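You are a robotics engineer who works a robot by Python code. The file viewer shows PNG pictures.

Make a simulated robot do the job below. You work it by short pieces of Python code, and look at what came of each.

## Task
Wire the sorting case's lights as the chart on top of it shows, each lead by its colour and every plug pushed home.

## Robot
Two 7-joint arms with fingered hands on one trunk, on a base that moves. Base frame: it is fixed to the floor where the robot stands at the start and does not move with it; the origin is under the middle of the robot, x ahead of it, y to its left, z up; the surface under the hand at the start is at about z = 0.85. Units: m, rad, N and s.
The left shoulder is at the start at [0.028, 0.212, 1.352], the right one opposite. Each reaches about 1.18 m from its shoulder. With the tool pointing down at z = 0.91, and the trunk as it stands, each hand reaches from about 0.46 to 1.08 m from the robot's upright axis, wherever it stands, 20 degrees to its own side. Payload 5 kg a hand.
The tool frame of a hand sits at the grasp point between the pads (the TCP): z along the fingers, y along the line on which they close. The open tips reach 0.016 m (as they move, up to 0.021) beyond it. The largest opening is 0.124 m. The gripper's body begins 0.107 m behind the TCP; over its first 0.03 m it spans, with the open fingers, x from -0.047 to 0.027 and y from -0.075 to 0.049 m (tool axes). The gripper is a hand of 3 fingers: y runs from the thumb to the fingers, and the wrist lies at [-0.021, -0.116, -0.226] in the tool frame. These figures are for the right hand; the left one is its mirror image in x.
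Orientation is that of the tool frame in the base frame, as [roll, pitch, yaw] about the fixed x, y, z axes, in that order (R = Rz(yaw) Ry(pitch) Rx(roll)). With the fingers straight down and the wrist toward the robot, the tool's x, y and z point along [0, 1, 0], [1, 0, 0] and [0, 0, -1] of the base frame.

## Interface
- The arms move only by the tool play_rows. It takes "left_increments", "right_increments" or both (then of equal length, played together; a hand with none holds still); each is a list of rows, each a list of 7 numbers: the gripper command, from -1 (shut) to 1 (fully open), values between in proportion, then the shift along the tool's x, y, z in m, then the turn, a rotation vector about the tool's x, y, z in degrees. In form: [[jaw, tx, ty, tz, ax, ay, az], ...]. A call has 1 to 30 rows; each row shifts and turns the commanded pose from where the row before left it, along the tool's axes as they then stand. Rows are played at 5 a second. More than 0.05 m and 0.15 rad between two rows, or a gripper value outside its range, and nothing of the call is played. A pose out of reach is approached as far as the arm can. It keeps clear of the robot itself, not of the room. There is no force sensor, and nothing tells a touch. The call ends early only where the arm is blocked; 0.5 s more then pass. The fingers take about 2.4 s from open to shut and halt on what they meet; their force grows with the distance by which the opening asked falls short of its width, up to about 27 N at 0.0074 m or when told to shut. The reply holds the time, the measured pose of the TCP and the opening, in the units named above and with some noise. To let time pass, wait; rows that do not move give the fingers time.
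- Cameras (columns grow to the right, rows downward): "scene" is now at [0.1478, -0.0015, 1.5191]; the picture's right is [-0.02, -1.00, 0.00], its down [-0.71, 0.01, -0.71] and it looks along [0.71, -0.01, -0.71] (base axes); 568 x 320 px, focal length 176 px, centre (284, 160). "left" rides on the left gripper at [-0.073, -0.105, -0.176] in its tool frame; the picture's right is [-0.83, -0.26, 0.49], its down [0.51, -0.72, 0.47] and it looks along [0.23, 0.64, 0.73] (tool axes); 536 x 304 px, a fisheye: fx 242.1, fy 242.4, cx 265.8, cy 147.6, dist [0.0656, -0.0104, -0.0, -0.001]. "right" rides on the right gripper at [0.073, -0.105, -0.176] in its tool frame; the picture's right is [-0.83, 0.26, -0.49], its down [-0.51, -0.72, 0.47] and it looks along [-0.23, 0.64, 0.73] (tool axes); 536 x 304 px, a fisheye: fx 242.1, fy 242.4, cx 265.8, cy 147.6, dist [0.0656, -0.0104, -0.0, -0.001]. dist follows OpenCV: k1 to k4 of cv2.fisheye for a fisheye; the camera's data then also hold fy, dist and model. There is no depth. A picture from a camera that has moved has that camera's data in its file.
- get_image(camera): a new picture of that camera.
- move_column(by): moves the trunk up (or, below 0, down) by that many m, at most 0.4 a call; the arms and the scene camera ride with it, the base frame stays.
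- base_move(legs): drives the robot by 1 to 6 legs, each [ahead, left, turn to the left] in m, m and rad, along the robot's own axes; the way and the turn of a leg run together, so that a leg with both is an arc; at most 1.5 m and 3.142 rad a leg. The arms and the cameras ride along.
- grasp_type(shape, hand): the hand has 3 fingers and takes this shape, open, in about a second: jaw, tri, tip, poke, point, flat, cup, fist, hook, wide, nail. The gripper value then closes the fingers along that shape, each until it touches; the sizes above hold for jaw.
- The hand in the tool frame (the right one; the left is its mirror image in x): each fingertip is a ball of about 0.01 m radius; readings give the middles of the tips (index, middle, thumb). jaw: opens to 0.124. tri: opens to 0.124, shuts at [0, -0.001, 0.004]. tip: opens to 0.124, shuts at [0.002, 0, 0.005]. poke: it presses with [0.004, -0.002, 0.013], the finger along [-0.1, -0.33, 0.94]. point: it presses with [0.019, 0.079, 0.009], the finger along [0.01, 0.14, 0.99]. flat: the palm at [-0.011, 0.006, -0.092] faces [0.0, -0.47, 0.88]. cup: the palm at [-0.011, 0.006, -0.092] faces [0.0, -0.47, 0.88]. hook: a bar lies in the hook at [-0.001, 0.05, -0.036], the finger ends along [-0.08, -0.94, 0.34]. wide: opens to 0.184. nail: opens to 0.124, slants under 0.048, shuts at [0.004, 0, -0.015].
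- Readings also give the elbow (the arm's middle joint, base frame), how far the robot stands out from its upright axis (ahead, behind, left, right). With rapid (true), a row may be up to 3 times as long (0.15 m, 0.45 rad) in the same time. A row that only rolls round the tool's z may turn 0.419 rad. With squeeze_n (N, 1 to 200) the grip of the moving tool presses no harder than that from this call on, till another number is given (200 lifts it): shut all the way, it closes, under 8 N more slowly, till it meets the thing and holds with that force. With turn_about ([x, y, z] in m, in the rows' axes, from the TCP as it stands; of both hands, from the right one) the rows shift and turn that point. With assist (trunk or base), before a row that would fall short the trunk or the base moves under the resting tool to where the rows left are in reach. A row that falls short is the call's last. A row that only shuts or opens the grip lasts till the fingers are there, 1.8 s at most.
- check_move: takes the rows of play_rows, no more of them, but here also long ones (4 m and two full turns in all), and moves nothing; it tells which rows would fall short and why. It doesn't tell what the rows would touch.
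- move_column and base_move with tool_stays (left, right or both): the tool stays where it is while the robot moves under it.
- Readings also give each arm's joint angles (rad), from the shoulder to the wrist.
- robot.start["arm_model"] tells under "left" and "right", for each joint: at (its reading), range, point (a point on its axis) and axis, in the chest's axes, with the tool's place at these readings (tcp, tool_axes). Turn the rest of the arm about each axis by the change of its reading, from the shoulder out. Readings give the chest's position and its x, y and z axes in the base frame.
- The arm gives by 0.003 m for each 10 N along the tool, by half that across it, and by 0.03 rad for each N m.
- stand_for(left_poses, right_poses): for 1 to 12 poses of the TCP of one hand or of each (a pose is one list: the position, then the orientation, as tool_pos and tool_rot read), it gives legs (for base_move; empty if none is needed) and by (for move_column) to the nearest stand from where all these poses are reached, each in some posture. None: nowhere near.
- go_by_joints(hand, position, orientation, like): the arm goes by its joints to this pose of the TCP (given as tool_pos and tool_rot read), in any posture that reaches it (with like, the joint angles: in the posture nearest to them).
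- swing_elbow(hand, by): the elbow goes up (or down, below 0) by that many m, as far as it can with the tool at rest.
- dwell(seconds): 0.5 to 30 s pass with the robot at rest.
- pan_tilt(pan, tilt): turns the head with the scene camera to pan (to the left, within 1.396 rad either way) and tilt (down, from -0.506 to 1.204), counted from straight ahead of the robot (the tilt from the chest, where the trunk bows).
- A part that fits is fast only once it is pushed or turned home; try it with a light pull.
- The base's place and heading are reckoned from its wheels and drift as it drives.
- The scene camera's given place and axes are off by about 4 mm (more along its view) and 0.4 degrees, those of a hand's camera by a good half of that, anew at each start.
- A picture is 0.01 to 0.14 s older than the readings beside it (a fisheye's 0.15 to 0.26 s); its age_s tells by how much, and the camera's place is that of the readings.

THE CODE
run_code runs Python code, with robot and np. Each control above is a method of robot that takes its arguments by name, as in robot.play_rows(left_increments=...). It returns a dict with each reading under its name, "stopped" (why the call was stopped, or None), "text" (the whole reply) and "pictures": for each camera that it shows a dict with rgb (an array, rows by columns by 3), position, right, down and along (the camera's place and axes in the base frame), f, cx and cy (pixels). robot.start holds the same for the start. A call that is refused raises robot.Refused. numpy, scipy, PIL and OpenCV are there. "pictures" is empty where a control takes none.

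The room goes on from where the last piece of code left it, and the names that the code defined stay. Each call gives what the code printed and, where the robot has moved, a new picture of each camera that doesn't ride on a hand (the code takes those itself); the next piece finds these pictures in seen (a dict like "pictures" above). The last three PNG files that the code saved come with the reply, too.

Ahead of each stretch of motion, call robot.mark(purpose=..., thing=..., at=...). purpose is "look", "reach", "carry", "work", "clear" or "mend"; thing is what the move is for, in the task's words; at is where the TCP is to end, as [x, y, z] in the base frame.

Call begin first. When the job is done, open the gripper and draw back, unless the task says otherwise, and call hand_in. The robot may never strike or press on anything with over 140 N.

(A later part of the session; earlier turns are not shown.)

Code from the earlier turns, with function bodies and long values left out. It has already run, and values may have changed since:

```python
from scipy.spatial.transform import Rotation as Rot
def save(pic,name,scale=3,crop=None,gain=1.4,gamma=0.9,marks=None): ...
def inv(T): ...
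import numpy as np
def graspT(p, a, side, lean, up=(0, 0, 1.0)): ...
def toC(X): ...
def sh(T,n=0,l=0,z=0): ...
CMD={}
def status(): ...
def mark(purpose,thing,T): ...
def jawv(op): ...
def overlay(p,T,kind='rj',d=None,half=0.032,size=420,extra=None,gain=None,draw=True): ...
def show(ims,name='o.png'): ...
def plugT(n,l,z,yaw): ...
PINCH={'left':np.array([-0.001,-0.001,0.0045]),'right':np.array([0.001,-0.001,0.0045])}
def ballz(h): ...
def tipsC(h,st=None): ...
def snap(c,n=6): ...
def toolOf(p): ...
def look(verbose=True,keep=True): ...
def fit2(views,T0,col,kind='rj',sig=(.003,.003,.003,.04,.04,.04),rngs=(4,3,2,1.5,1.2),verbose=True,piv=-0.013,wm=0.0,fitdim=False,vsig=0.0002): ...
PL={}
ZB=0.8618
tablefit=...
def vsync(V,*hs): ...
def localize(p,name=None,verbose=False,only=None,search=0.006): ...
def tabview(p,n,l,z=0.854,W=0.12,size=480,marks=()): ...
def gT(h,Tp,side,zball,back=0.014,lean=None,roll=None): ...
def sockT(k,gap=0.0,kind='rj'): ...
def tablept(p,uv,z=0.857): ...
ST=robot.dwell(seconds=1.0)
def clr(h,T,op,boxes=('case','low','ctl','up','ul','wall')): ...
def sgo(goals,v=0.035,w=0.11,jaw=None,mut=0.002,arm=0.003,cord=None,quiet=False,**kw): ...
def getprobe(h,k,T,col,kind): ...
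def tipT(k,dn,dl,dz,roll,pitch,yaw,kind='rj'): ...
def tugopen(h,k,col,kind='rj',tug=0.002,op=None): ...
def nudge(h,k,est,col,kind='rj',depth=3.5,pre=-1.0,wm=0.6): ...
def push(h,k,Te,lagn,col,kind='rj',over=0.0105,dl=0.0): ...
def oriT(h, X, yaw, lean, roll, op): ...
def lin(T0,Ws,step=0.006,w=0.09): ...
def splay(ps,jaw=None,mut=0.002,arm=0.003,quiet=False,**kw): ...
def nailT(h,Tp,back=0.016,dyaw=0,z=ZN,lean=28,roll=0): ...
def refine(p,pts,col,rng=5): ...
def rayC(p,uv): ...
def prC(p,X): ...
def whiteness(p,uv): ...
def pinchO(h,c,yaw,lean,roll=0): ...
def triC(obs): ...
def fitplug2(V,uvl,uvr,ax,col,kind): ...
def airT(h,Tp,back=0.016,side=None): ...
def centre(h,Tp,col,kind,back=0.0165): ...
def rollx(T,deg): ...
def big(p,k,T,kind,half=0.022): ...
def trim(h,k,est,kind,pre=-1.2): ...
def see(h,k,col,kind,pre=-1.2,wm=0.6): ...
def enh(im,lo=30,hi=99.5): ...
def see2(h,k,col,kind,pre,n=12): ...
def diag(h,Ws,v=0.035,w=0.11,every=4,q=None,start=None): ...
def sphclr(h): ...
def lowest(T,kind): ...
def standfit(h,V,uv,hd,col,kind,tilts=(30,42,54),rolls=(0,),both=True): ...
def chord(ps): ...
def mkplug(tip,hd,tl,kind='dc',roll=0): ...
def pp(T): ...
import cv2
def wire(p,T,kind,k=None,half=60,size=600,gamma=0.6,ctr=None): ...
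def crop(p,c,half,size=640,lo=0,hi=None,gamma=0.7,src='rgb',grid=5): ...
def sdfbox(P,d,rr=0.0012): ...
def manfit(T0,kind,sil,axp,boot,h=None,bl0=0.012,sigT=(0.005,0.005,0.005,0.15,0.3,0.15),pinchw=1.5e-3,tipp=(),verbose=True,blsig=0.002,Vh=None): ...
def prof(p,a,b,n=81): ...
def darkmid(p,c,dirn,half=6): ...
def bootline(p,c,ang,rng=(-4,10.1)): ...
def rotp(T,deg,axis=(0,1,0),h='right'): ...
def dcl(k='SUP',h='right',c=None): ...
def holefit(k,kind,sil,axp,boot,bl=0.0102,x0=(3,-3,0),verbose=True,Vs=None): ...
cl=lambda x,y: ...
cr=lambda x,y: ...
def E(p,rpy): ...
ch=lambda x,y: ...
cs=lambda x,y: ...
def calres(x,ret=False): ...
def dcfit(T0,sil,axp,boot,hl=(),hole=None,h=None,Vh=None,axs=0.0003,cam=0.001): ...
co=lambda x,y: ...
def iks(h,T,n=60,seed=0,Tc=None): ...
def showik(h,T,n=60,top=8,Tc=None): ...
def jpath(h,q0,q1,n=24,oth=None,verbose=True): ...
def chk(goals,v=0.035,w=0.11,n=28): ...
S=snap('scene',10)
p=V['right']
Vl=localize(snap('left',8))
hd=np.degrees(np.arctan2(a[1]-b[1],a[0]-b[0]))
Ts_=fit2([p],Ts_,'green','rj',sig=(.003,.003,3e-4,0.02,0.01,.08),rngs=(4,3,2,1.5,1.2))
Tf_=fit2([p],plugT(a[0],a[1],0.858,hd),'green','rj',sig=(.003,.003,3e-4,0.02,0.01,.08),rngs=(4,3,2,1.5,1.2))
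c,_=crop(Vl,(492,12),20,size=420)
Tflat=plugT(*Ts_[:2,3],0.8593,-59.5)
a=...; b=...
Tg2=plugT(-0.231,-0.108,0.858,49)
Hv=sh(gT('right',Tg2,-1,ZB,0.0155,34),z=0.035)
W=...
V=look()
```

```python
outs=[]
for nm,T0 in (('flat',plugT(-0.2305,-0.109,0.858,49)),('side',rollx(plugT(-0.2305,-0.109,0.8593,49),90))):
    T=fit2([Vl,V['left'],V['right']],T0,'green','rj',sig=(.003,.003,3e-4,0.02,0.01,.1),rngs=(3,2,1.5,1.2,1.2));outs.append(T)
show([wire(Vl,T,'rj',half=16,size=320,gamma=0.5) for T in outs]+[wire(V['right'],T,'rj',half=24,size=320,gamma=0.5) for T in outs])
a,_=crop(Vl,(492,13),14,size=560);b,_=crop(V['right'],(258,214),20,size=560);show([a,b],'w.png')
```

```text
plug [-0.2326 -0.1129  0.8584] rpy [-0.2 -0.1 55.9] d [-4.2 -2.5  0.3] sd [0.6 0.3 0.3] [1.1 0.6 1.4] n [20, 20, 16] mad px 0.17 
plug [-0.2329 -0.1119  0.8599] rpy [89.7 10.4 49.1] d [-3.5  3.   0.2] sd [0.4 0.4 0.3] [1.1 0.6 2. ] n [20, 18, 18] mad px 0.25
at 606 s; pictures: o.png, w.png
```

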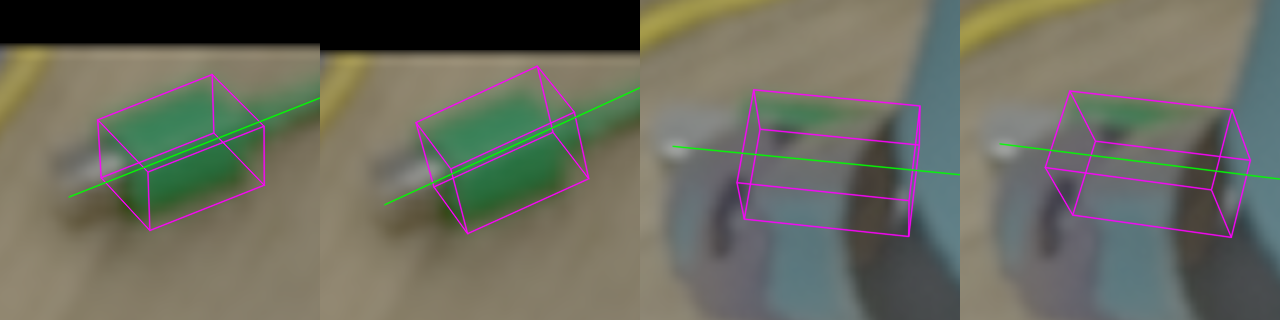

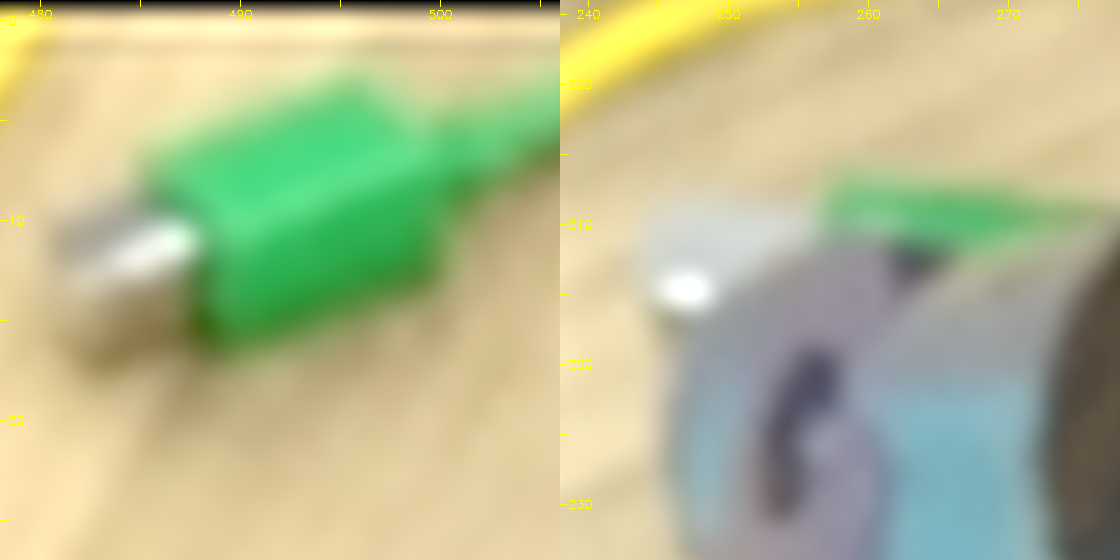

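```python
Tg2=plugT(-0.2326,-0.1122,0.858,53)
def gR(Tp,zidx,lean=34,roll=5,back=0.0152,op=0.03):
    # right hand, plug toward the camera side; index ball centre at height zidx, thumb higher by the roll
    a=Tp[:3,0].copy();a[2]=0;a/=np.linalg.norm(a);T=graspT(Tp[:3,3]-a*back,a,-1,lean);T[:3,:3]=Rot.from_rotvec(a*np.radians(roll)).as_matrix()@T[:3,:3]
    T[:3,3]-=T[:3,:3]@PINCH['right'];T[2,3]+=zidx-(T@np.array([0.0024,op/2+0.0095,0.005,1]))[2];return T
Tg=gR(Tg2,0.862,roll=4);print(pp(Tg),(Tg@np.array([0.0007,-0.0257,0.004,1]))[:3],(Tg@np.array([0.0024,0.0245,0.005,1]))[:3])
Hv=sh(Tg,z=0.013)
mark('reach','the green lead',Tg)
r=sgo({'right':[Hv]},0.01,0.06)
status();print(ballz('right'))
V=look();vsync(V)
b,_=crop(V['right'],(258,204),26,size=640);a,_=crop(V['left'],(492,13),26,size=640);show([b,a],'w.png')
```

```text
(array([-0.243, -0.128,  0.867]), array([-175.,  -34.,   50.])) [-0.26173003 -0.10994292  0.86538048] [-0.22054471 -0.13851339  0.862     ]
rows 5 {'right': [0.134, 0.05, 0.346, 0.0]} mut 0.294 cord {'right': 0.086} OK
t 607.5
 left at [-0.2591  0.3172  1.0296] off [ 0.2 -0.4 -0.4] mm [ 0.1 -0.   0. ] deg open 0.0234 clr 0.308/0.205 q [ 1.39  1.16 -1.37  2.38  0.67 -1.4   1.07] tips [[-1.0, 21.3, 4.8], [0.3, -23.2, 4.0]]
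 right at [-0.2426 -0.1291  0.8788] off [ 0.2 -1.4 -0.7] mm [-0.2 -0.2 -0.1] deg open 0.0272 clr 0.135/0.050 q [ 0.22  0.49 -0.18  2.11  0.31 -1.18  1.17] tips [[2.2, 23.8, 6.7], [0.7, -25.7, 4.2]]
[0.8729 0.8774]
left A Ai tDATA tBZin | dropped  [ 0.   0.4 -0.3 -0.1  0.   0.1] e 0.6
right Aout Bin Cout A Ao Ai Bo Bi C Ci | dropped  [-1.1 -0.6 -1.2 -0.  -1.5  0.7] e 0.7
sync left [ 0. -0.  0.] [-0. -0.  0.]; sync right [-0.5  0.1  0.8] [-0.12 -0.16 -0.12];
at 607 s; pictures: scene, w.png
```

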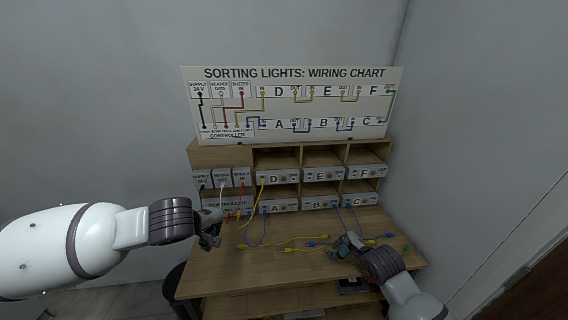

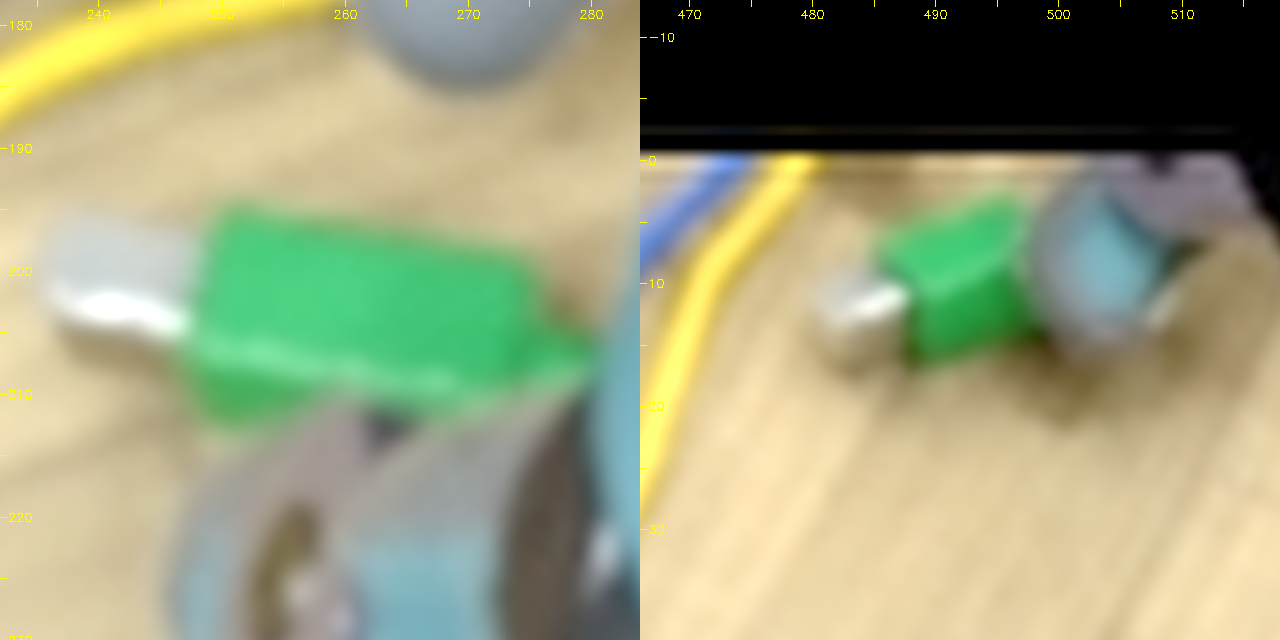

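```python
Tsl=fit2([V['right']],rollx(plugT(-0.2326,-0.1122,0.8593,52),90),'green','rj',sig=(.003,.003,2e-4,0.002,0.002,.1),rngs=(3,2,1.5,1.2,1.2))
Tfl=fit2([V['right']],plugT(-0.2326,-0.1122,0.858,52),'green','rj',sig=(.003,.003,2e-4,0.002,0.002,.1),rngs=(3,2,1.5,1.2,1.2))
show([wire(V['right'],T,'rj',half=26,size=560,gamma=0.5) for T in (Tsl,Tfl)]);show([overlay(V['right'],T,'rj',size=560) for T in (Tsl,Tfl)],'w.png')
```

```text
plug [-0.2328 -0.1125  0.8591] rpy [90.   6.2 52. ] d [-0.2  1.2  0. ] sd [0.3 0.6 0.2] [0.1 0.1 1.5] n [41] mad px 0.11 
plug [-0.2322 -0.1114  0.858 ] rpy [-0.  -0.  55.5] d [ 0.9 -0.6 -0. ] sd [0.2 0.3 0.2] [0.1 0.1 0.7] n [37] mad px 0.08
at 607 s; pictures: o.png, w.png
```

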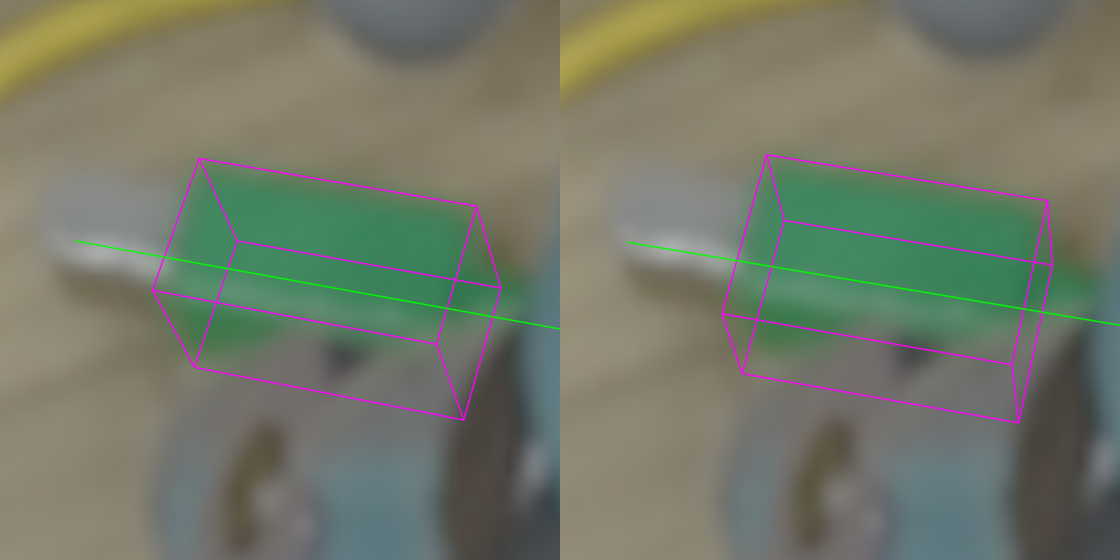

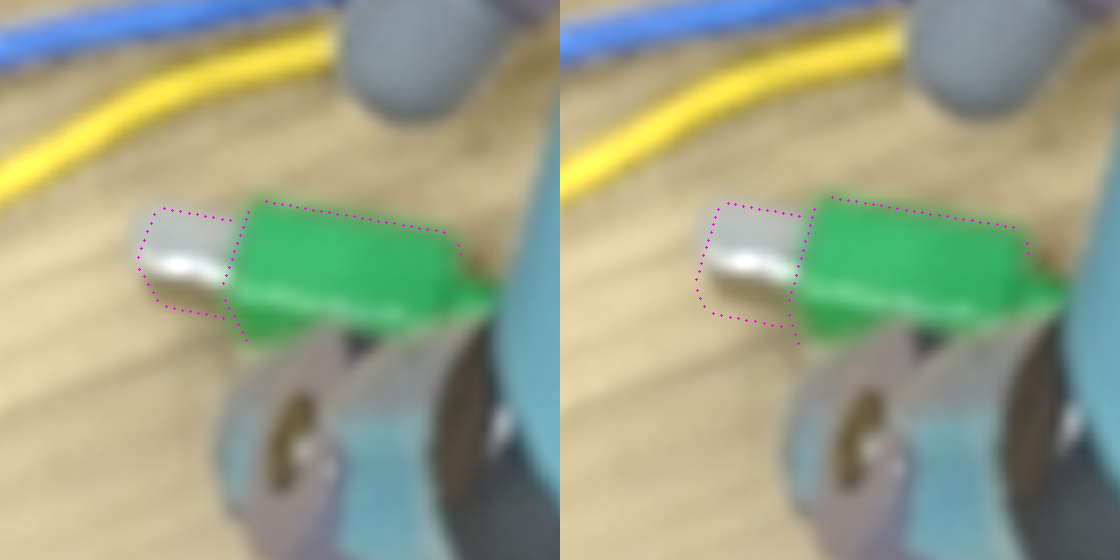

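```python
Tq=plugT(-0.2325,-0.112,0.8593,54)
def idxT(Tq,y,z,back=0.0135):
    T=gR(Tq,0.862,roll=4);tip=np.array(ST['right_fingertips'][0]) if False else np.array([0.0022,0.0238,0.006])
    X=(Tq@np.array([-back,-y,0,1]))[:3];X[2]=z;T[:3,3]+=X-(T@np.r_[tip,1])[:3];return T
print(pp(CMD['right']),pp(idxT(Tq,0.0195,0.8657)))
W=[idxT(Tq,y*1e-3,z) for y,z in ((19.5,0.8657),(15.6,0.8658),(10,0.8686),(4.8,0.8698),(-1.5,0.8703))]
mark('mend','the green lead',W[-1])
r=splay({'right':lin(CMD['right'],W,step=[0.004,0.003,0.003,0.003,0.003])})
status();print(ballz('right'))
V=look();vsync(V)
b,_=crop(V['right'],(258,200),30,size=640);a,_=crop(V['left'],(492,13),26,size=640);show([b,a],'w.png')
```

```text
(array([-0.243, -0.128,  0.88 ]), array([-175.,  -34.,   50.])) (array([-0.247, -0.125,  0.871]), array([-175.,  -34.,   51.]))
rows 14 {'right': [0.129, 0.042, 0.357, 0.0]} mut 0.305 cord {'right': 0.084} OK
t 610.4
 left at [-0.2593  0.3171  1.0297] off [ 0.1 -0.4 -0.3] mm [ 0.1 -0.   0. ] deg open 0.0234 clr 0.308/0.205 q [ 1.39  1.16 -1.37  2.38  0.67 -1.4   1.07] tips [[-1.0, 21.3, 4.8], [0.3, -23.2, 4.0]]
 right at [-0.262  -0.1141  0.8749] off [ 1.7 -1.6 -0.8] mm [0.  0.2 0. ] deg open 0.0272 clr 0.137/0.045 q [ 0.18  0.49 -0.19  2.15  0.3  -1.17  1.17] tips [[2.2, 23.8, 6.7], [0.7, -25.7, 4.2]]
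[0.8689 0.8736]
left A Ai tDATA tBZin | dropped  [-0.1  0.5 -0.2 -0.2  0.   0.1] e 0.6
right Aout Bin Cout A Ao Ai Bo Bi C | dropped  [-0.9  0.1  0.  -0.1 -0.6 -0.3] e 0.6
sync left [-0.1  0.1 -0. ] [-0. -0. -0.]; sync right [ 0.4 -0.6 -1.6] [0.09 0.23 0.05];
at 611 s; pictures: scene, w.png
```

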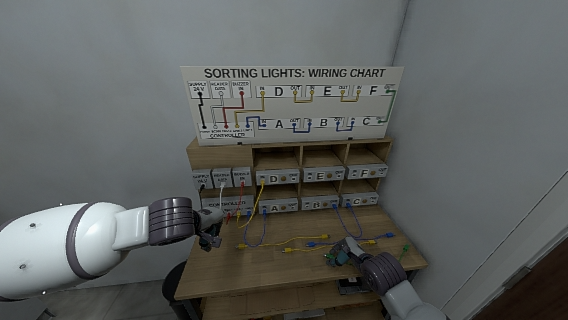

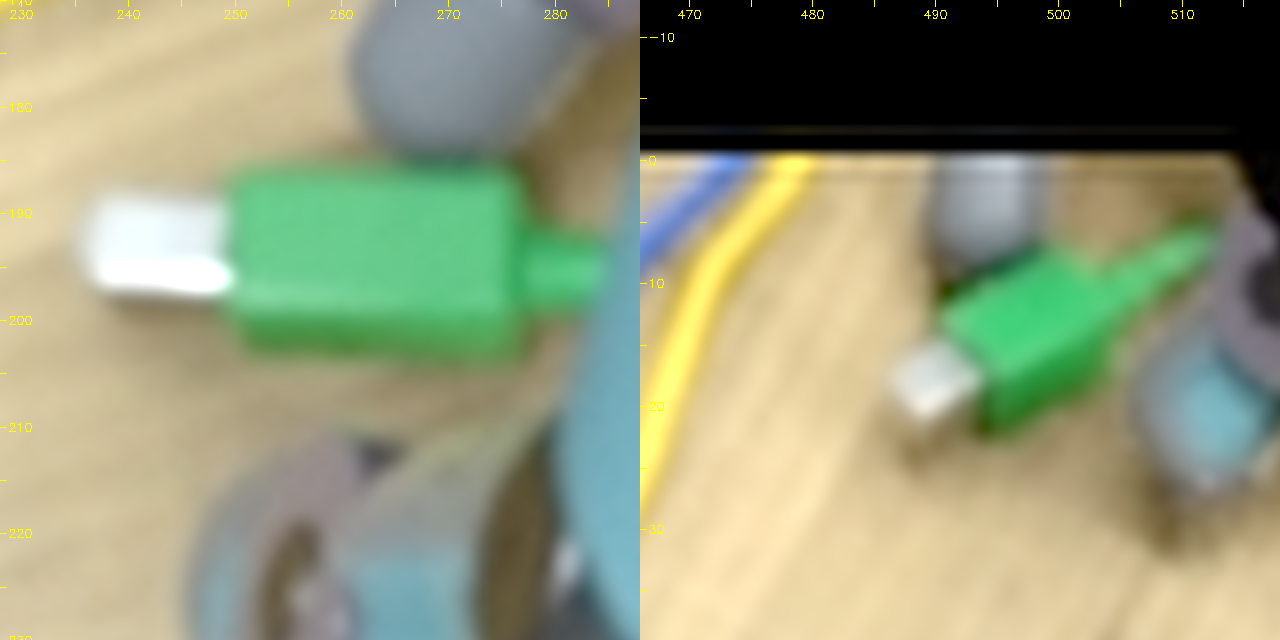

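```python
a=tablept(V['right'],(249.6,192),0.8646);b=tablept(V['right'],(276.5,192.3),0.8646);hd=np.degrees(np.arctan2(a[1]-b[1],a[0]-b[0]));print(a,b,hd,np.linalg.norm(a-b))
Tg2=tablefit('right',V,plugT(a[0],a[1],0.858,hd),'green','rj')
show([overlay(V['right'],Tg2,size=500),wire(V['right'],Tg2,'rj',half=26,size=500,gamma=0.5),wire(V['left'],Tg2,'rj',half=16,size=500,gamma=0.5)])
```

```text
[-0.24682899 -0.10111414  0.8646    ] [-0.25719149 -0.12409244  0.8646    ] 65.7261177914979 0.02520681630881786
plug [-0.2444 -0.1017  0.858 ] rpy [-0.  -0.  64.4] d [ 0.5 -2.2  0. ] sd [0.2 0.3 0.2] [0.1 0.1 1. ] n [43] mad px 0.08
at 611 s; pictures: o.png
```

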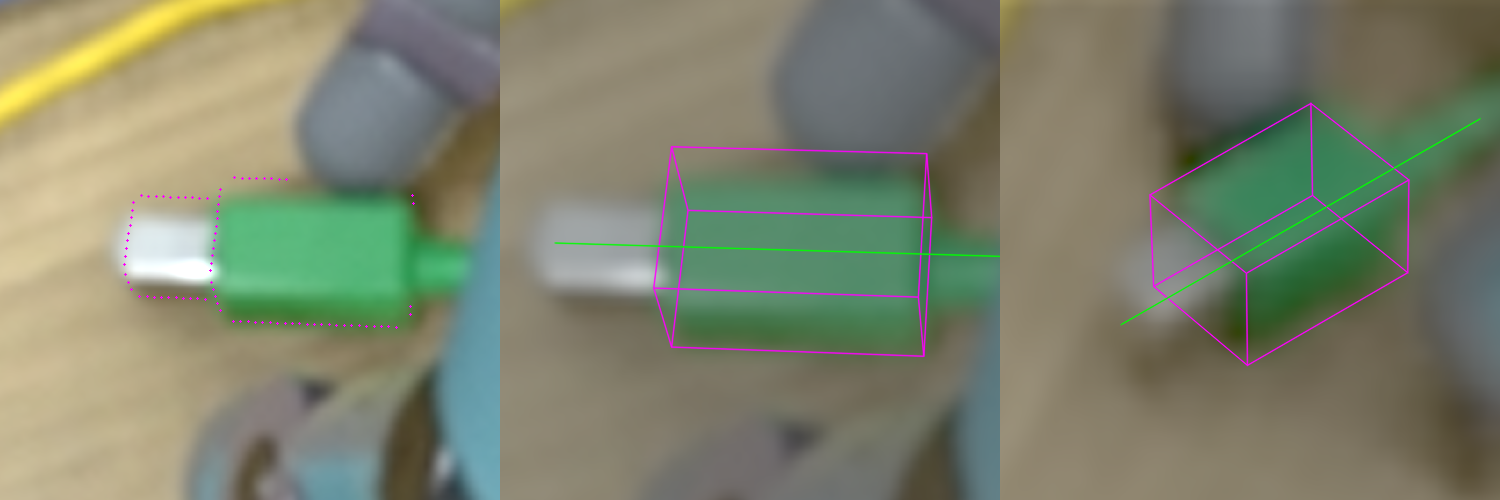

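```python
Tq=plugT(-0.2462,-0.1012,0.8593,65.5)
def idxH(Tq,y,z,back=0.0135,R=None):
    T=CMD['right'].copy() if R is None else R.copy();tip=np.array([0.0022,0.0238,0.006])
    X=(Tq@np.array([-back,-y,0,1]))[:3];X[2]=z;T[:3,3]+=X-(T@np.r_[tip,1])[:3];return T
Rq=gR(Tq,0.862,roll=4)
tipnow=(CMD['right']@np.array([0.0022,0.0238,0.006,1]));print((inv(Tq)@tipnow)[:3]*1e3,tipnow[2])
W=[sh(CMD['right'],z=0.011),idxH(Tq,0.001,0.8815,R=Rq)]
mark('mend','the green lead',W[-1])
r=splay({'right':lin(CMD['right'],W,step=0.0045,w=0.06)})
status();print(ballz('right'))
V=look();vsync(V)
b,_=crop(V['right'],(258,196),30,size=640);a,_=crop(V['left'],(492,13),26,size=640);show([b,a],'w.png')
```

```text
[-17.43578051 -13.41122183   9.42131333] 0.8687213133341188
rows 8 {'right': [0.094, 0.045, 0.345, 0.0]} mut 0.303 cord {'right': 0.103} OK
t 612.4
 left at [-0.2592  0.3169  1.0296] off [ 0.2 -0.7 -0.4] mm [ 0.1 -0.   0. ] deg open 0.0234 clr 0.307/0.205 q [ 1.39  1.16 -1.37  2.38  0.67 -1.4   1.07] tips [[-1.0, 21.3, 4.8], [0.3, -23.2, 4.0]]
 right at [-0.273  -0.1111  0.8875] off [ 1.4 -2.3  0.6] mm [-0.3 -0.2 -0. ] deg open 0.0272 clr 0.090/0.058 q [ 0.2   0.61 -0.2   2.15  0.52 -1.12  1.03] tips [[2.2, 23.8, 6.7], [0.7, -25.7, 4.2]]
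[0.8816 0.8861]
left A tDATA tBZin | dropped  [-0.3  0.6 -0.3 -0.2 -0.1 -0. ] e 0.8
right Aout Bin Cout A Ao Bo Bi C ctl3 | dropped  [-0.1  0.2 -1.   0.1  0.5  0. ] e 0.7
sync left [ 0.1 -0.   0.1] [ 0.    0.01 -0.  ]; sync right [-0.4 -1.2  0.9] [-0.28 -0.19 -0.06];
at 612 s; pictures: scene, w.png
```

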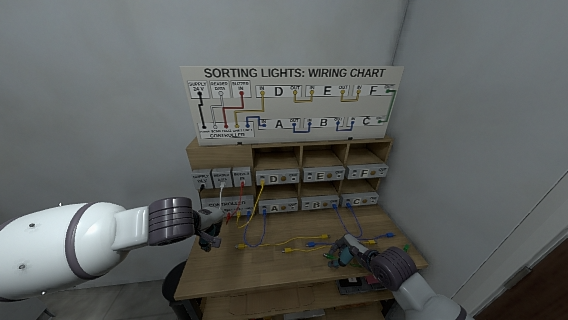

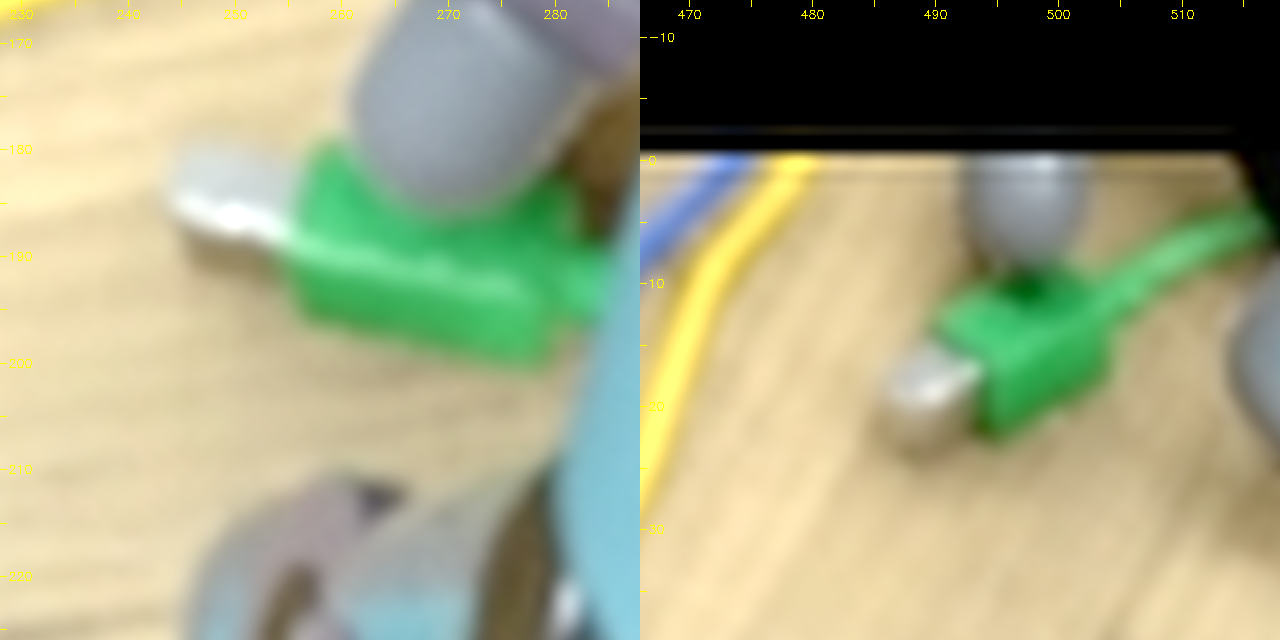

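```python
Tsl=fit2([V['right']],rollx(Tq,90),'green','rj',sig=(.003,2e-4,.003,0.002,0.1,0.002),rngs=(3,2,1.5,1.2,1.2))
hd=np.degrees(np.arctan2(Tsl[1,0],Tsl[0,0]));Tq=plugT(Tsl[0,3],Tsl[1,3],0.8593,hd)
tipnow=(CMD['right']@np.array([0.0022,0.0238,0.006,1]));print(hd,(inv(Tq)@tipnow)[:3]*1e3,tipnow[2])
show([overlay(V['right'],Tsl,size=500),wire(V['left'],Tsl,'rj',half=16,size=500,gamma=0.5)])
```

```text
plug [-0.2463 -0.1026  0.8593] rpy [90.  -0.  64.3] d [-1.3 -0.   0.3] sd [0.2 0.2 0.3] [0.1 0.9 0.1] n [41] mad px 0.12 
64.34550298800463 [-13.54036657  -0.92817665  23.18284692] 0.882482846923978
at 612 s; pictures: o.png
```

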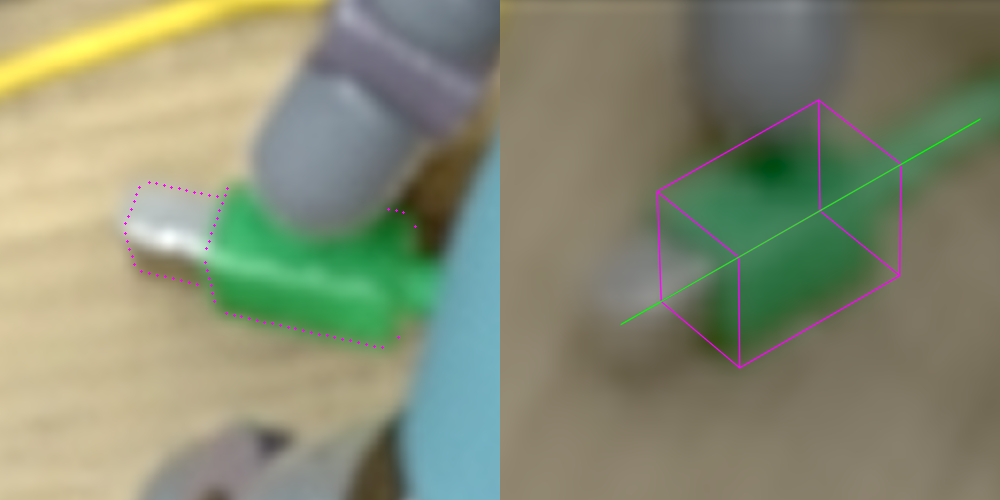

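```python
pts=[(-0.5,25.3-1.8),(-7.6,26.9-1.8),(-15.4,27.1-1.8),(-23.5,24.4-1.5),(-27.5,22.8-0.8),(-25,30)]
W=[idxH(Tq,y*1e-3,0.8514+z*1e-3) for y,z in pts]
mark('mend','the green lead',W[-1])
r=splay({'right':lin(CMD['right'],W,step=[0.003,0.0028,0.0028,0.0028,0.003,0.004])})
status();print(ballz('right'))
V=look();vsync(V)
b,_=crop(V['right'],(258,180),34,size=640);a,_=crop(V['left'],(497,18),26,size=640);show([b,a],'w.png')
```

```text
rows 19 {'right': [0.089, 0.051, 0.308, 0.0]} mut 0.305 cord {'right': 0.111} OK
t 616.2
 left at [-0.2591  0.3172  1.0298] off [ 0.2 -0.4 -0.3] mm [ 0.1 -0.   0. ] deg open 0.0234 clr 0.307/0.205 q [ 1.39  1.16 -1.37  2.38  0.67 -1.4   1.07] tips [[-1.0, 21.3, 4.8], [0.3, -23.2, 4.0]]
 right at [-0.2972 -0.0988  0.8854] off [ 0.9  0.  -1.3] mm [0.1 0.2 0.2] deg open 0.0298 clr 0.095/0.058 q [ 0.15  0.6  -0.2   2.2   0.48 -1.12  1.05] tips [[0.4, 24.7, 5.2], [0.7, -25.7, 4.2]]
[0.8796 0.8841]
left A Ai tDATA tBZin | dropped  [ 0.   0.4 -0.2 -0.2  0.   0.1] e 0.6
right Aout Bin Cout A Ao Bo Bi C | dropped  [-1.4  2.3  0.1 -0.4 -0.3 -0.6] e 0.5
sync left [ 0.  -0.1 -0. ] [-0.   -0.01  0.01]; sync right [-0.3  2.1 -2.4] [0.06 0.11 0.08];
at 616 s; pictures: scene, w.png
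```

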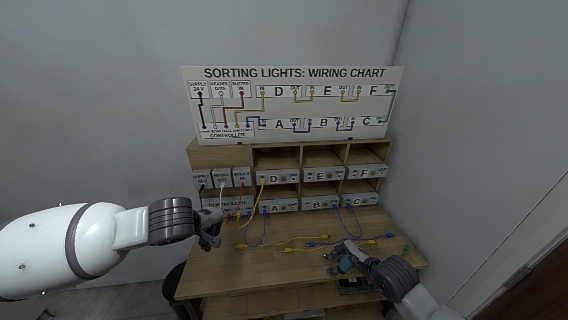

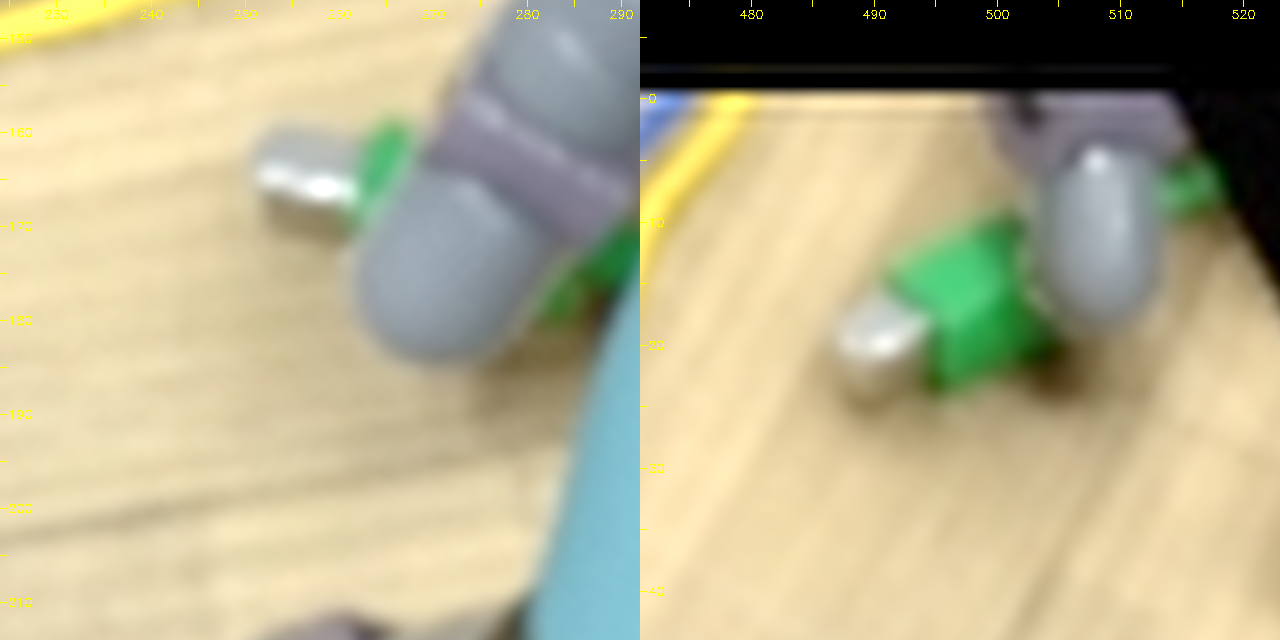

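```python
Tsl=fit2([V['right'],V['left']],rollx(Tq,90),'green','rj',sig=(.002,2e-4,.003,0.002,0.05,0.002),rngs=(3,2,1.5,1.2,1.2))
hd=np.degrees(np.arctan2(Tsl[1,0],Tsl[0,0]));Tq=plugT(Tsl[0,3],Tsl[1,3],0.8593,hd)
tipnow=(CMD['right']@np.array([0.0022,0.0238,0.006,1]));print(hd,(inv(Tq)@tipnow)[:3]*1e3,tipnow[2])
pts=[(-4,31),(-0.5,29),(-0.5,25.3-3.3),(-7.6,26.9-3.3),(-15.4,27.1-3.3)]
W=[idxH(Tq,y*1e-3,0.8514+z*1e-3) for y,z in pts]
mark('mend','the green lead',W[-1])
r=splay({'right':lin(CMD['right'],W,step=[0.007,0.004,0.003,0.0028,0.0028])})
status();print(ballz('right'))
V=look()
b,_=crop(V['right'],(258,185),34,size=640);a,_=crop(V['left'],(499,18),22,size=640);show([b,a],'w.png')
```

```text
plug [-0.2492 -0.0994  0.8593] rpy [90.  -0.  63.5] d [ 1.6  0.  -4.2] sd [0.3 0.2 0.4] [0.1 1.6 0.1] n [14, 20] mad px 0.13 
63.490647789803695 [-13.6877403   21.96207085  19.6457596 ] 0.8789457595951267
rows 15 {'right': [0.092, 0.05, 0.31, 0.0]} mut 0.305 cord {'right': 0.114} OK
t 619.4
 left at [-0.2593  0.3171  1.0299] off [ 0.  -0.5 -0.2] mm [ 0.1 -0.   0. ] deg open 0.0234 clr 0.307/0.205 q [ 1.39  1.16 -1.37  2.38  0.67 -1.4   1.07] tips [[-1.0, 21.3, 4.8], [0.3, -23.2, 4.0]]
 right at [-0.2903 -0.101   0.8835] off [ 2.1 -1.5  3. ] mm [-0.  0. -0.] deg open 0.0290 clr 0.095/0.055 q [ 0.16  0.6  -0.2   2.18  0.49 -1.11  1.04] tips [[1.0, 24.3, 4.3], [0.7, -25.7, 4.2]]
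[0.8789 0.8821]
left Aout A Ai tDATA tBZin | dropped  [ 0.2  0.8 -0.3 -0.2  0.1  0.3] e 0.6
right Aout Bin Cout A Ao Bo Bi C ctl3 | dropped  [-0.9  0.4 -0.1 -0.1 -0.4 -0.5] e 0.6
at 619 s; pictures: scene, w.png
```

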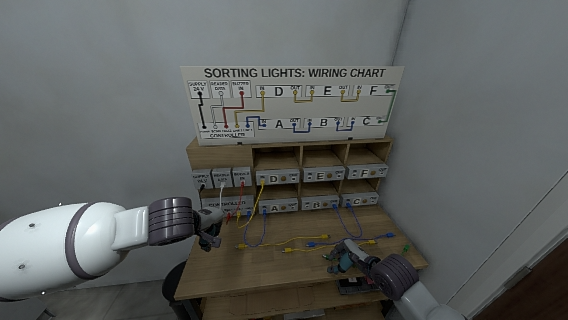

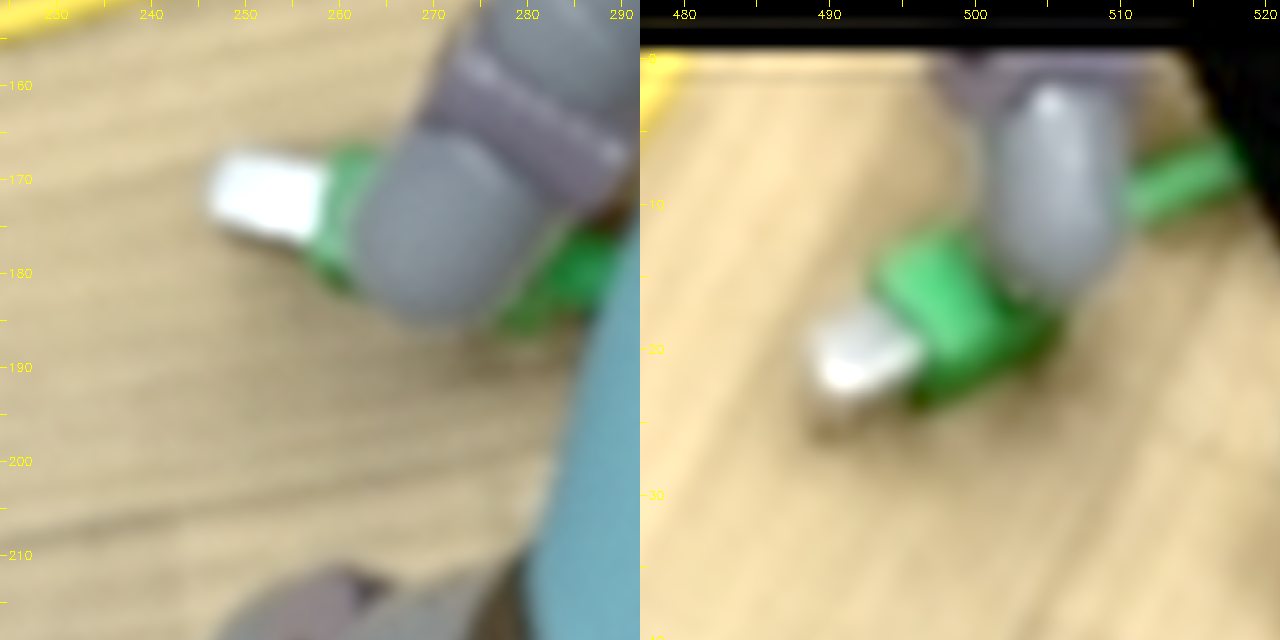

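```python
pts=[(-21.4,27.1-3.2),(-29.5,24.4-3.0),(-34,21-2.6)]
W=[idxH(Tq,y*1e-3,0.8514+z*1e-3) for y,z in pts]
r=splay({'right':lin(CMD['right'],W,step=0.0028)})
status();print(ballz('right'))
V=look()
b,_=crop(V['right'],(258,180),34,size=640);a,_=crop(V['left'],(503,22),22,size=640);show([b,a],'w.png')
```

```text
rows 10 {'right': [0.096, 0.052, 0.3, 0.0]} mut 0.303 cord {'right': 0.128} OK
t 621.7
 left at [-0.2591  0.3172  1.0297] off [ 0.1 -0.4 -0.4] mm [ 0.1 -0.   0. ] deg open 0.0234 clr 0.307/0.205 q [ 1.39  1.16 -1.37  2.38  0.67 -1.4   1.07] tips [[-1.0, 21.3, 4.8], [0.3, -23.2, 4.0]]
 right at [-0.3078 -0.0932  0.8777] off [ 1.4 -2.   2.6] mm [0.  0.  0.1] deg open 0.0298 clr 0.099/0.053 q [ 0.12  0.59 -0.2   2.21  0.46 -1.1   1.05] tips [[1.0, 25.4, 4.9], [0.7, -25.7, 4.2]]
[0.8725 0.8764]
left A Ai tDATA tBZin | dropped  [-0.   0.5 -0.3 -0.1  0.   0.1] e 0.7
right Aout Bin Cout A Ao Bo Bi C ctl3 | dropped  [-1.2  0.4 -0.3 -0.1 -0.6 -0.4] e 0.5
at 622 s; pictures: scene, w.png
```

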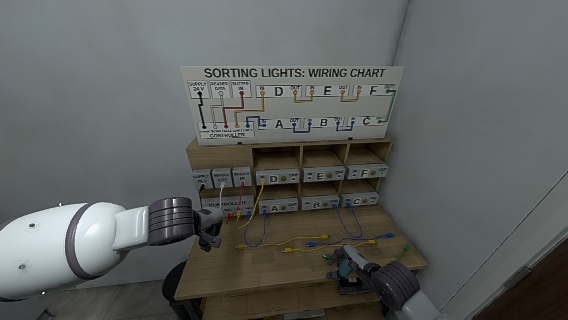

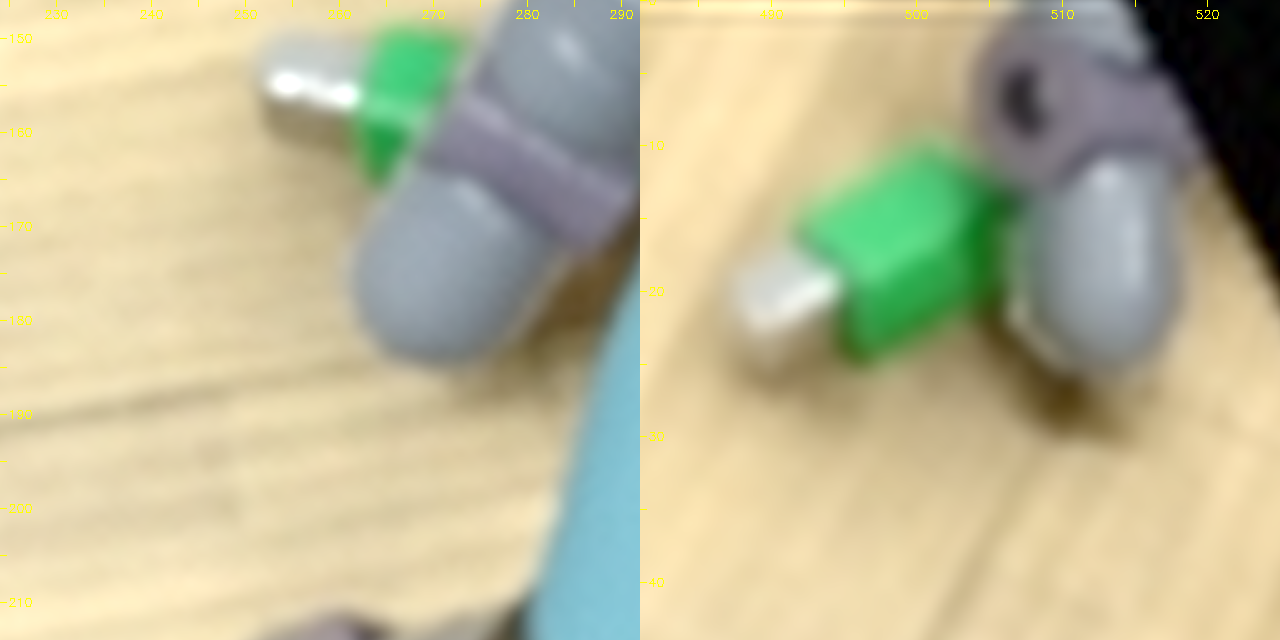

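```python
Tq0=Tq.copy()
W=[idxH(Tq,-0.037,0.8514+0.027),idxH(Tq,-0.028,0.8514+0.034),idxH(Tq,-0.003,0.8514+0.031)]
mark('mend','the green lead',W[-1])
r=splay({'right':lin(CMD['right'],W,step=0.006)})
status();V=look();vsync(V,'right')
Tsl=fit2([V['right'],V['left']],rollx(Tq,90),'green','rj',sig=(.002,2e-4,.003,0.002,0.08,0.002),rngs=(4,3,2,1.5,1.2,1.2))
hd=np.degrees(np.arctan2(Tsl[1,0],Tsl[0,0]));Tq=plugT(Tsl[0,3],Tsl[1,3],0.8593,hd)
tipnow=(CMD['right']@np.array([0.0015,0.0245,0.005,1]));print(hd,(inv(Tq)@tipnow)[:3]*1e3,tipnow[2])
show([overlay(V['right'],Tsl,size=500),wire(V['left'],Tsl,'rj',half=16,size=500,gamma=0.5)])
```

```text
rows 10 {'right': [0.094, 0.052, 0.281, 0.0]} mut 0.299 cord {'right': 0.121} OK
t 624.0
 left at [-0.2592  0.317   1.0296] off [ 0.1 -0.6 -0.5] mm [ 0.1 -0.   0. ] deg open 0.0234 clr 0.307/0.205 q [ 1.39  1.16 -1.37  2.38  0.67 -1.4   1.07] tips [[-1.0, 21.3, 4.8], [0.3, -23.2, 4.0]]
 right at [-0.2815 -0.1064  0.8906] off [-0.1 -1.3  2.9] mm [0.  0.  0.1] deg open 0.0298 clr 0.093/0.061 q [ 0.19  0.6  -0.19  2.17  0.51 -1.13  1.03] tips [[1.0, 25.4, 4.9], [0.7, -25.7, 4.2]]
left A Ai tDATA tBZin | dropped  [-0.1  0.6 -0.3 -0.2 -0.   0.1] e 0.7
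right Aout Bin Cout A Ao Bo Bi C ctl3 | dropped  [-0.7  0.3 -0.5  0.  -0.4 -1. ] e 0.7
sync right [-0.2 -0.7  2.7] [0.02 0.   0.  ]; 
plug [-0.2502 -0.0979  0.8593] rpy [90.  -0.  63.6] d [ 1.   0.  -1.6] sd [0.2 0.2 0.2] [0.1 0.9 0.1] n [39, 21] mad px 0.18 
63.616084154507845 [-16.29581066   0.51859551  26.16722827] 0.8854672282673001
at 624 s; pictures: scene, o.png
```

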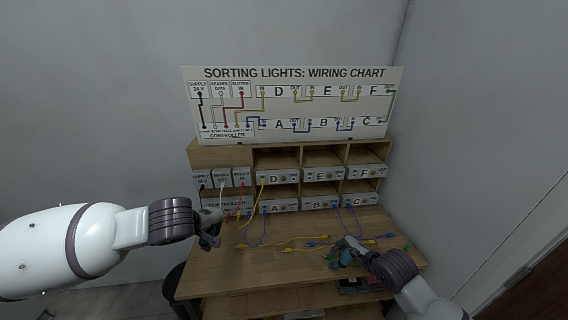

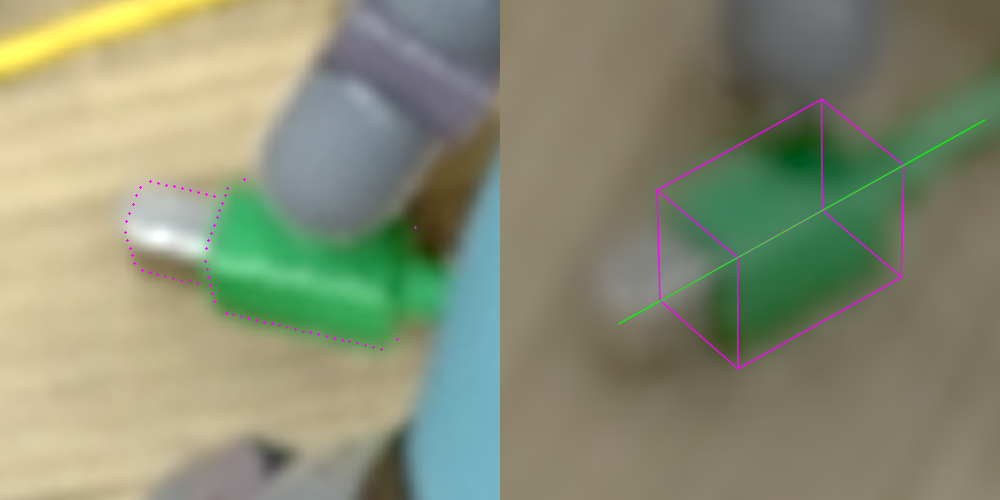

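```python
def idxH(Tq,y,z,back=0.0135,R=None):
    T=CMD['right'].copy() if R is None else R.copy();tip=np.array([0.0012,0.0248,0.005])
    X=(Tq@np.array([-back,-y,0,1]))[:3];X[2]=z;T[:3,3]+=X-(T@np.r_[tip,1])[:3];return T
print(ballz('right'))
pts=[(0,29),(0.5,25.3-3.5),(7.8,26.9-3.5),(15.6,27.1-3.5),(19.5,26.2-3.5)]
W=[idxH(Tq,y*1e-3,0.8514+z*1e-3) for y,z in pts]
mark('mend','the green lead',W[-1])
r=splay({'right':lin(CMD['right'],W,step=[0.004,0.003,0.0028,0.0028,0.0028])})
status();print(ballz('right'))
V=look()
b,_=crop(V['right'],(258,192),34,size=640);a,_=crop(V['left'],(494,14),22,size=640);show([b,a],'w.png')
```

```text
[0.8854 0.8893]
rows 14 {'right': [0.093, 0.049, 0.34, 0.0]} mut 0.310 cord {'right': 0.101} OK
t 627.0
 left at [-0.2591  0.3171  1.0299] off [ 0.2 -0.5 -0.2] mm [ 0.1 -0.   0. ] deg open 0.0234 clr 0.307/0.205 q [ 1.39  1.16 -1.37  2.38  0.67 -1.4   1.07] tips [[-1.0, 21.3, 4.8], [0.3, -23.2, 4.0]]
 right at [-0.2602 -0.1128  0.8789] off [ 2.3 -0.9 -0.3] mm [0.  0.  0.1] deg open 0.0294 clr 0.096/0.050 q [ 0.22  0.59 -0.21  2.11  0.52 -1.1   1.01] tips [[1.0, 25.4, 4.9], [0.7, -25.7, 4.2]]
[0.8737 0.8776]
left Aout A tDATA tBZin | dropped  [-0.1  0.7 -0.6 -0.1  0.1  0.2] e 0.8
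right Aout Bin Cout A Ao Bo Bi C Ci | dropped  [-2.2  0.3 -1.5  0.  -0.4 -0.7] e 0.6
at 627 s; pictures: scene, w.png
```

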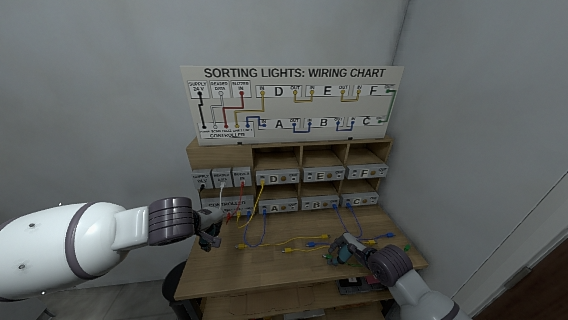

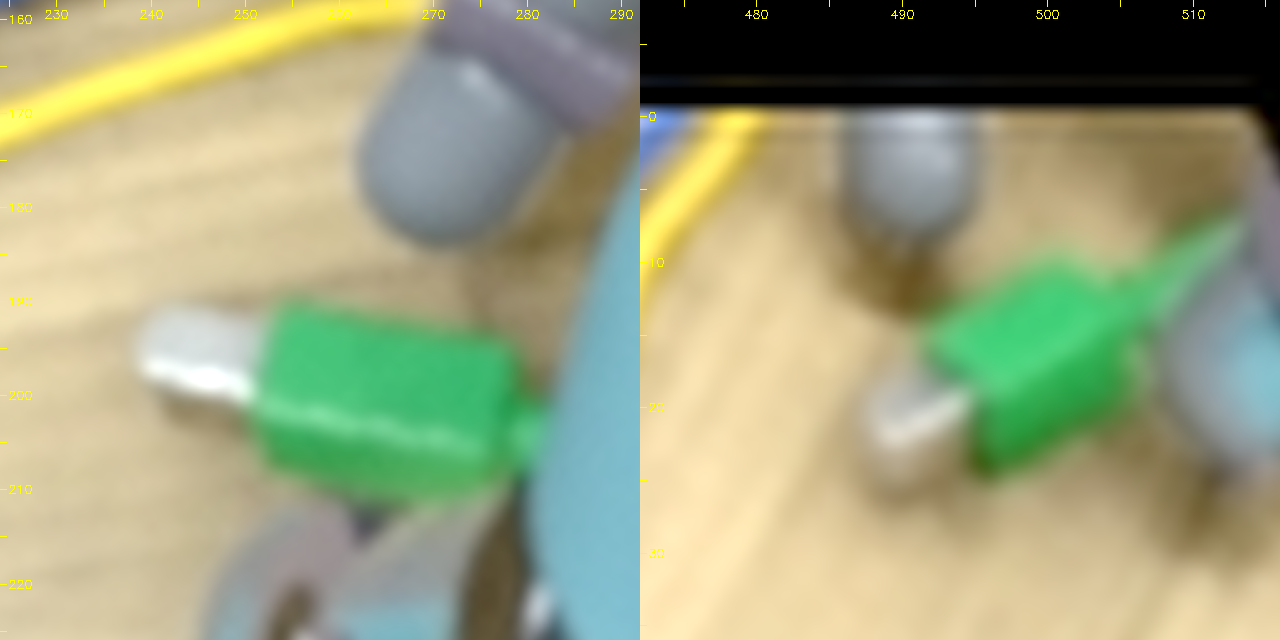

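```python
V={h:localize(snap(h,16)) for h in ('left','right')}
tp=tipsC('right');print(np.array(tp).round(4))
Ht=toolOf(V['right']);loc=np.array([[1.0,25.4,4.9],[0.7,-25.7,4.2]])*1e-3;tv=loc@Ht[:3,:3].T+Ht[:3,3];print(tv.round(4))
ims=[]
for pic,c,hf in ((V['right'],(266,200),50),(V['left'],(502,14),24)):
    im,M=crop(pic,c,hf,size=700)
    for X in tv:
        o,_=rayC(pic,np.array(c,float));d=X-o;d/=np.linalg.norm(d);e1=np.cross(d,[0.3,0.2,1]);e1/=np.linalg.norm(e1);e2=np.cross(d,e1)
        for t in np.linspace(0,2*np.pi,40):
            u=prC(pic,X+0.0095*(np.cos(t)*e1+np.sin(t)*e2))[0]*M[0,0]+M[:,2];cv2.circle(im,(int(u[0]),int(u[1])),1,(255,0,255),-1)
        u=prC(pic,np.array([X[0],X[1],0.8514]))[0]*M[0,0]+M[:,2];cv2.drawMarker(im,(int(u[0]),int(u[1])),(255,0,0),0,10)
    ims.append(im)
show(ims)
```

```text
[[-0.2359 -0.12    0.8737]
 [-0.2825 -0.0993  0.8776]]
[[-0.2372 -0.1183  0.874 ]
 [-0.2838 -0.0976  0.8779]]
at 627 s; pictures: o.png
```

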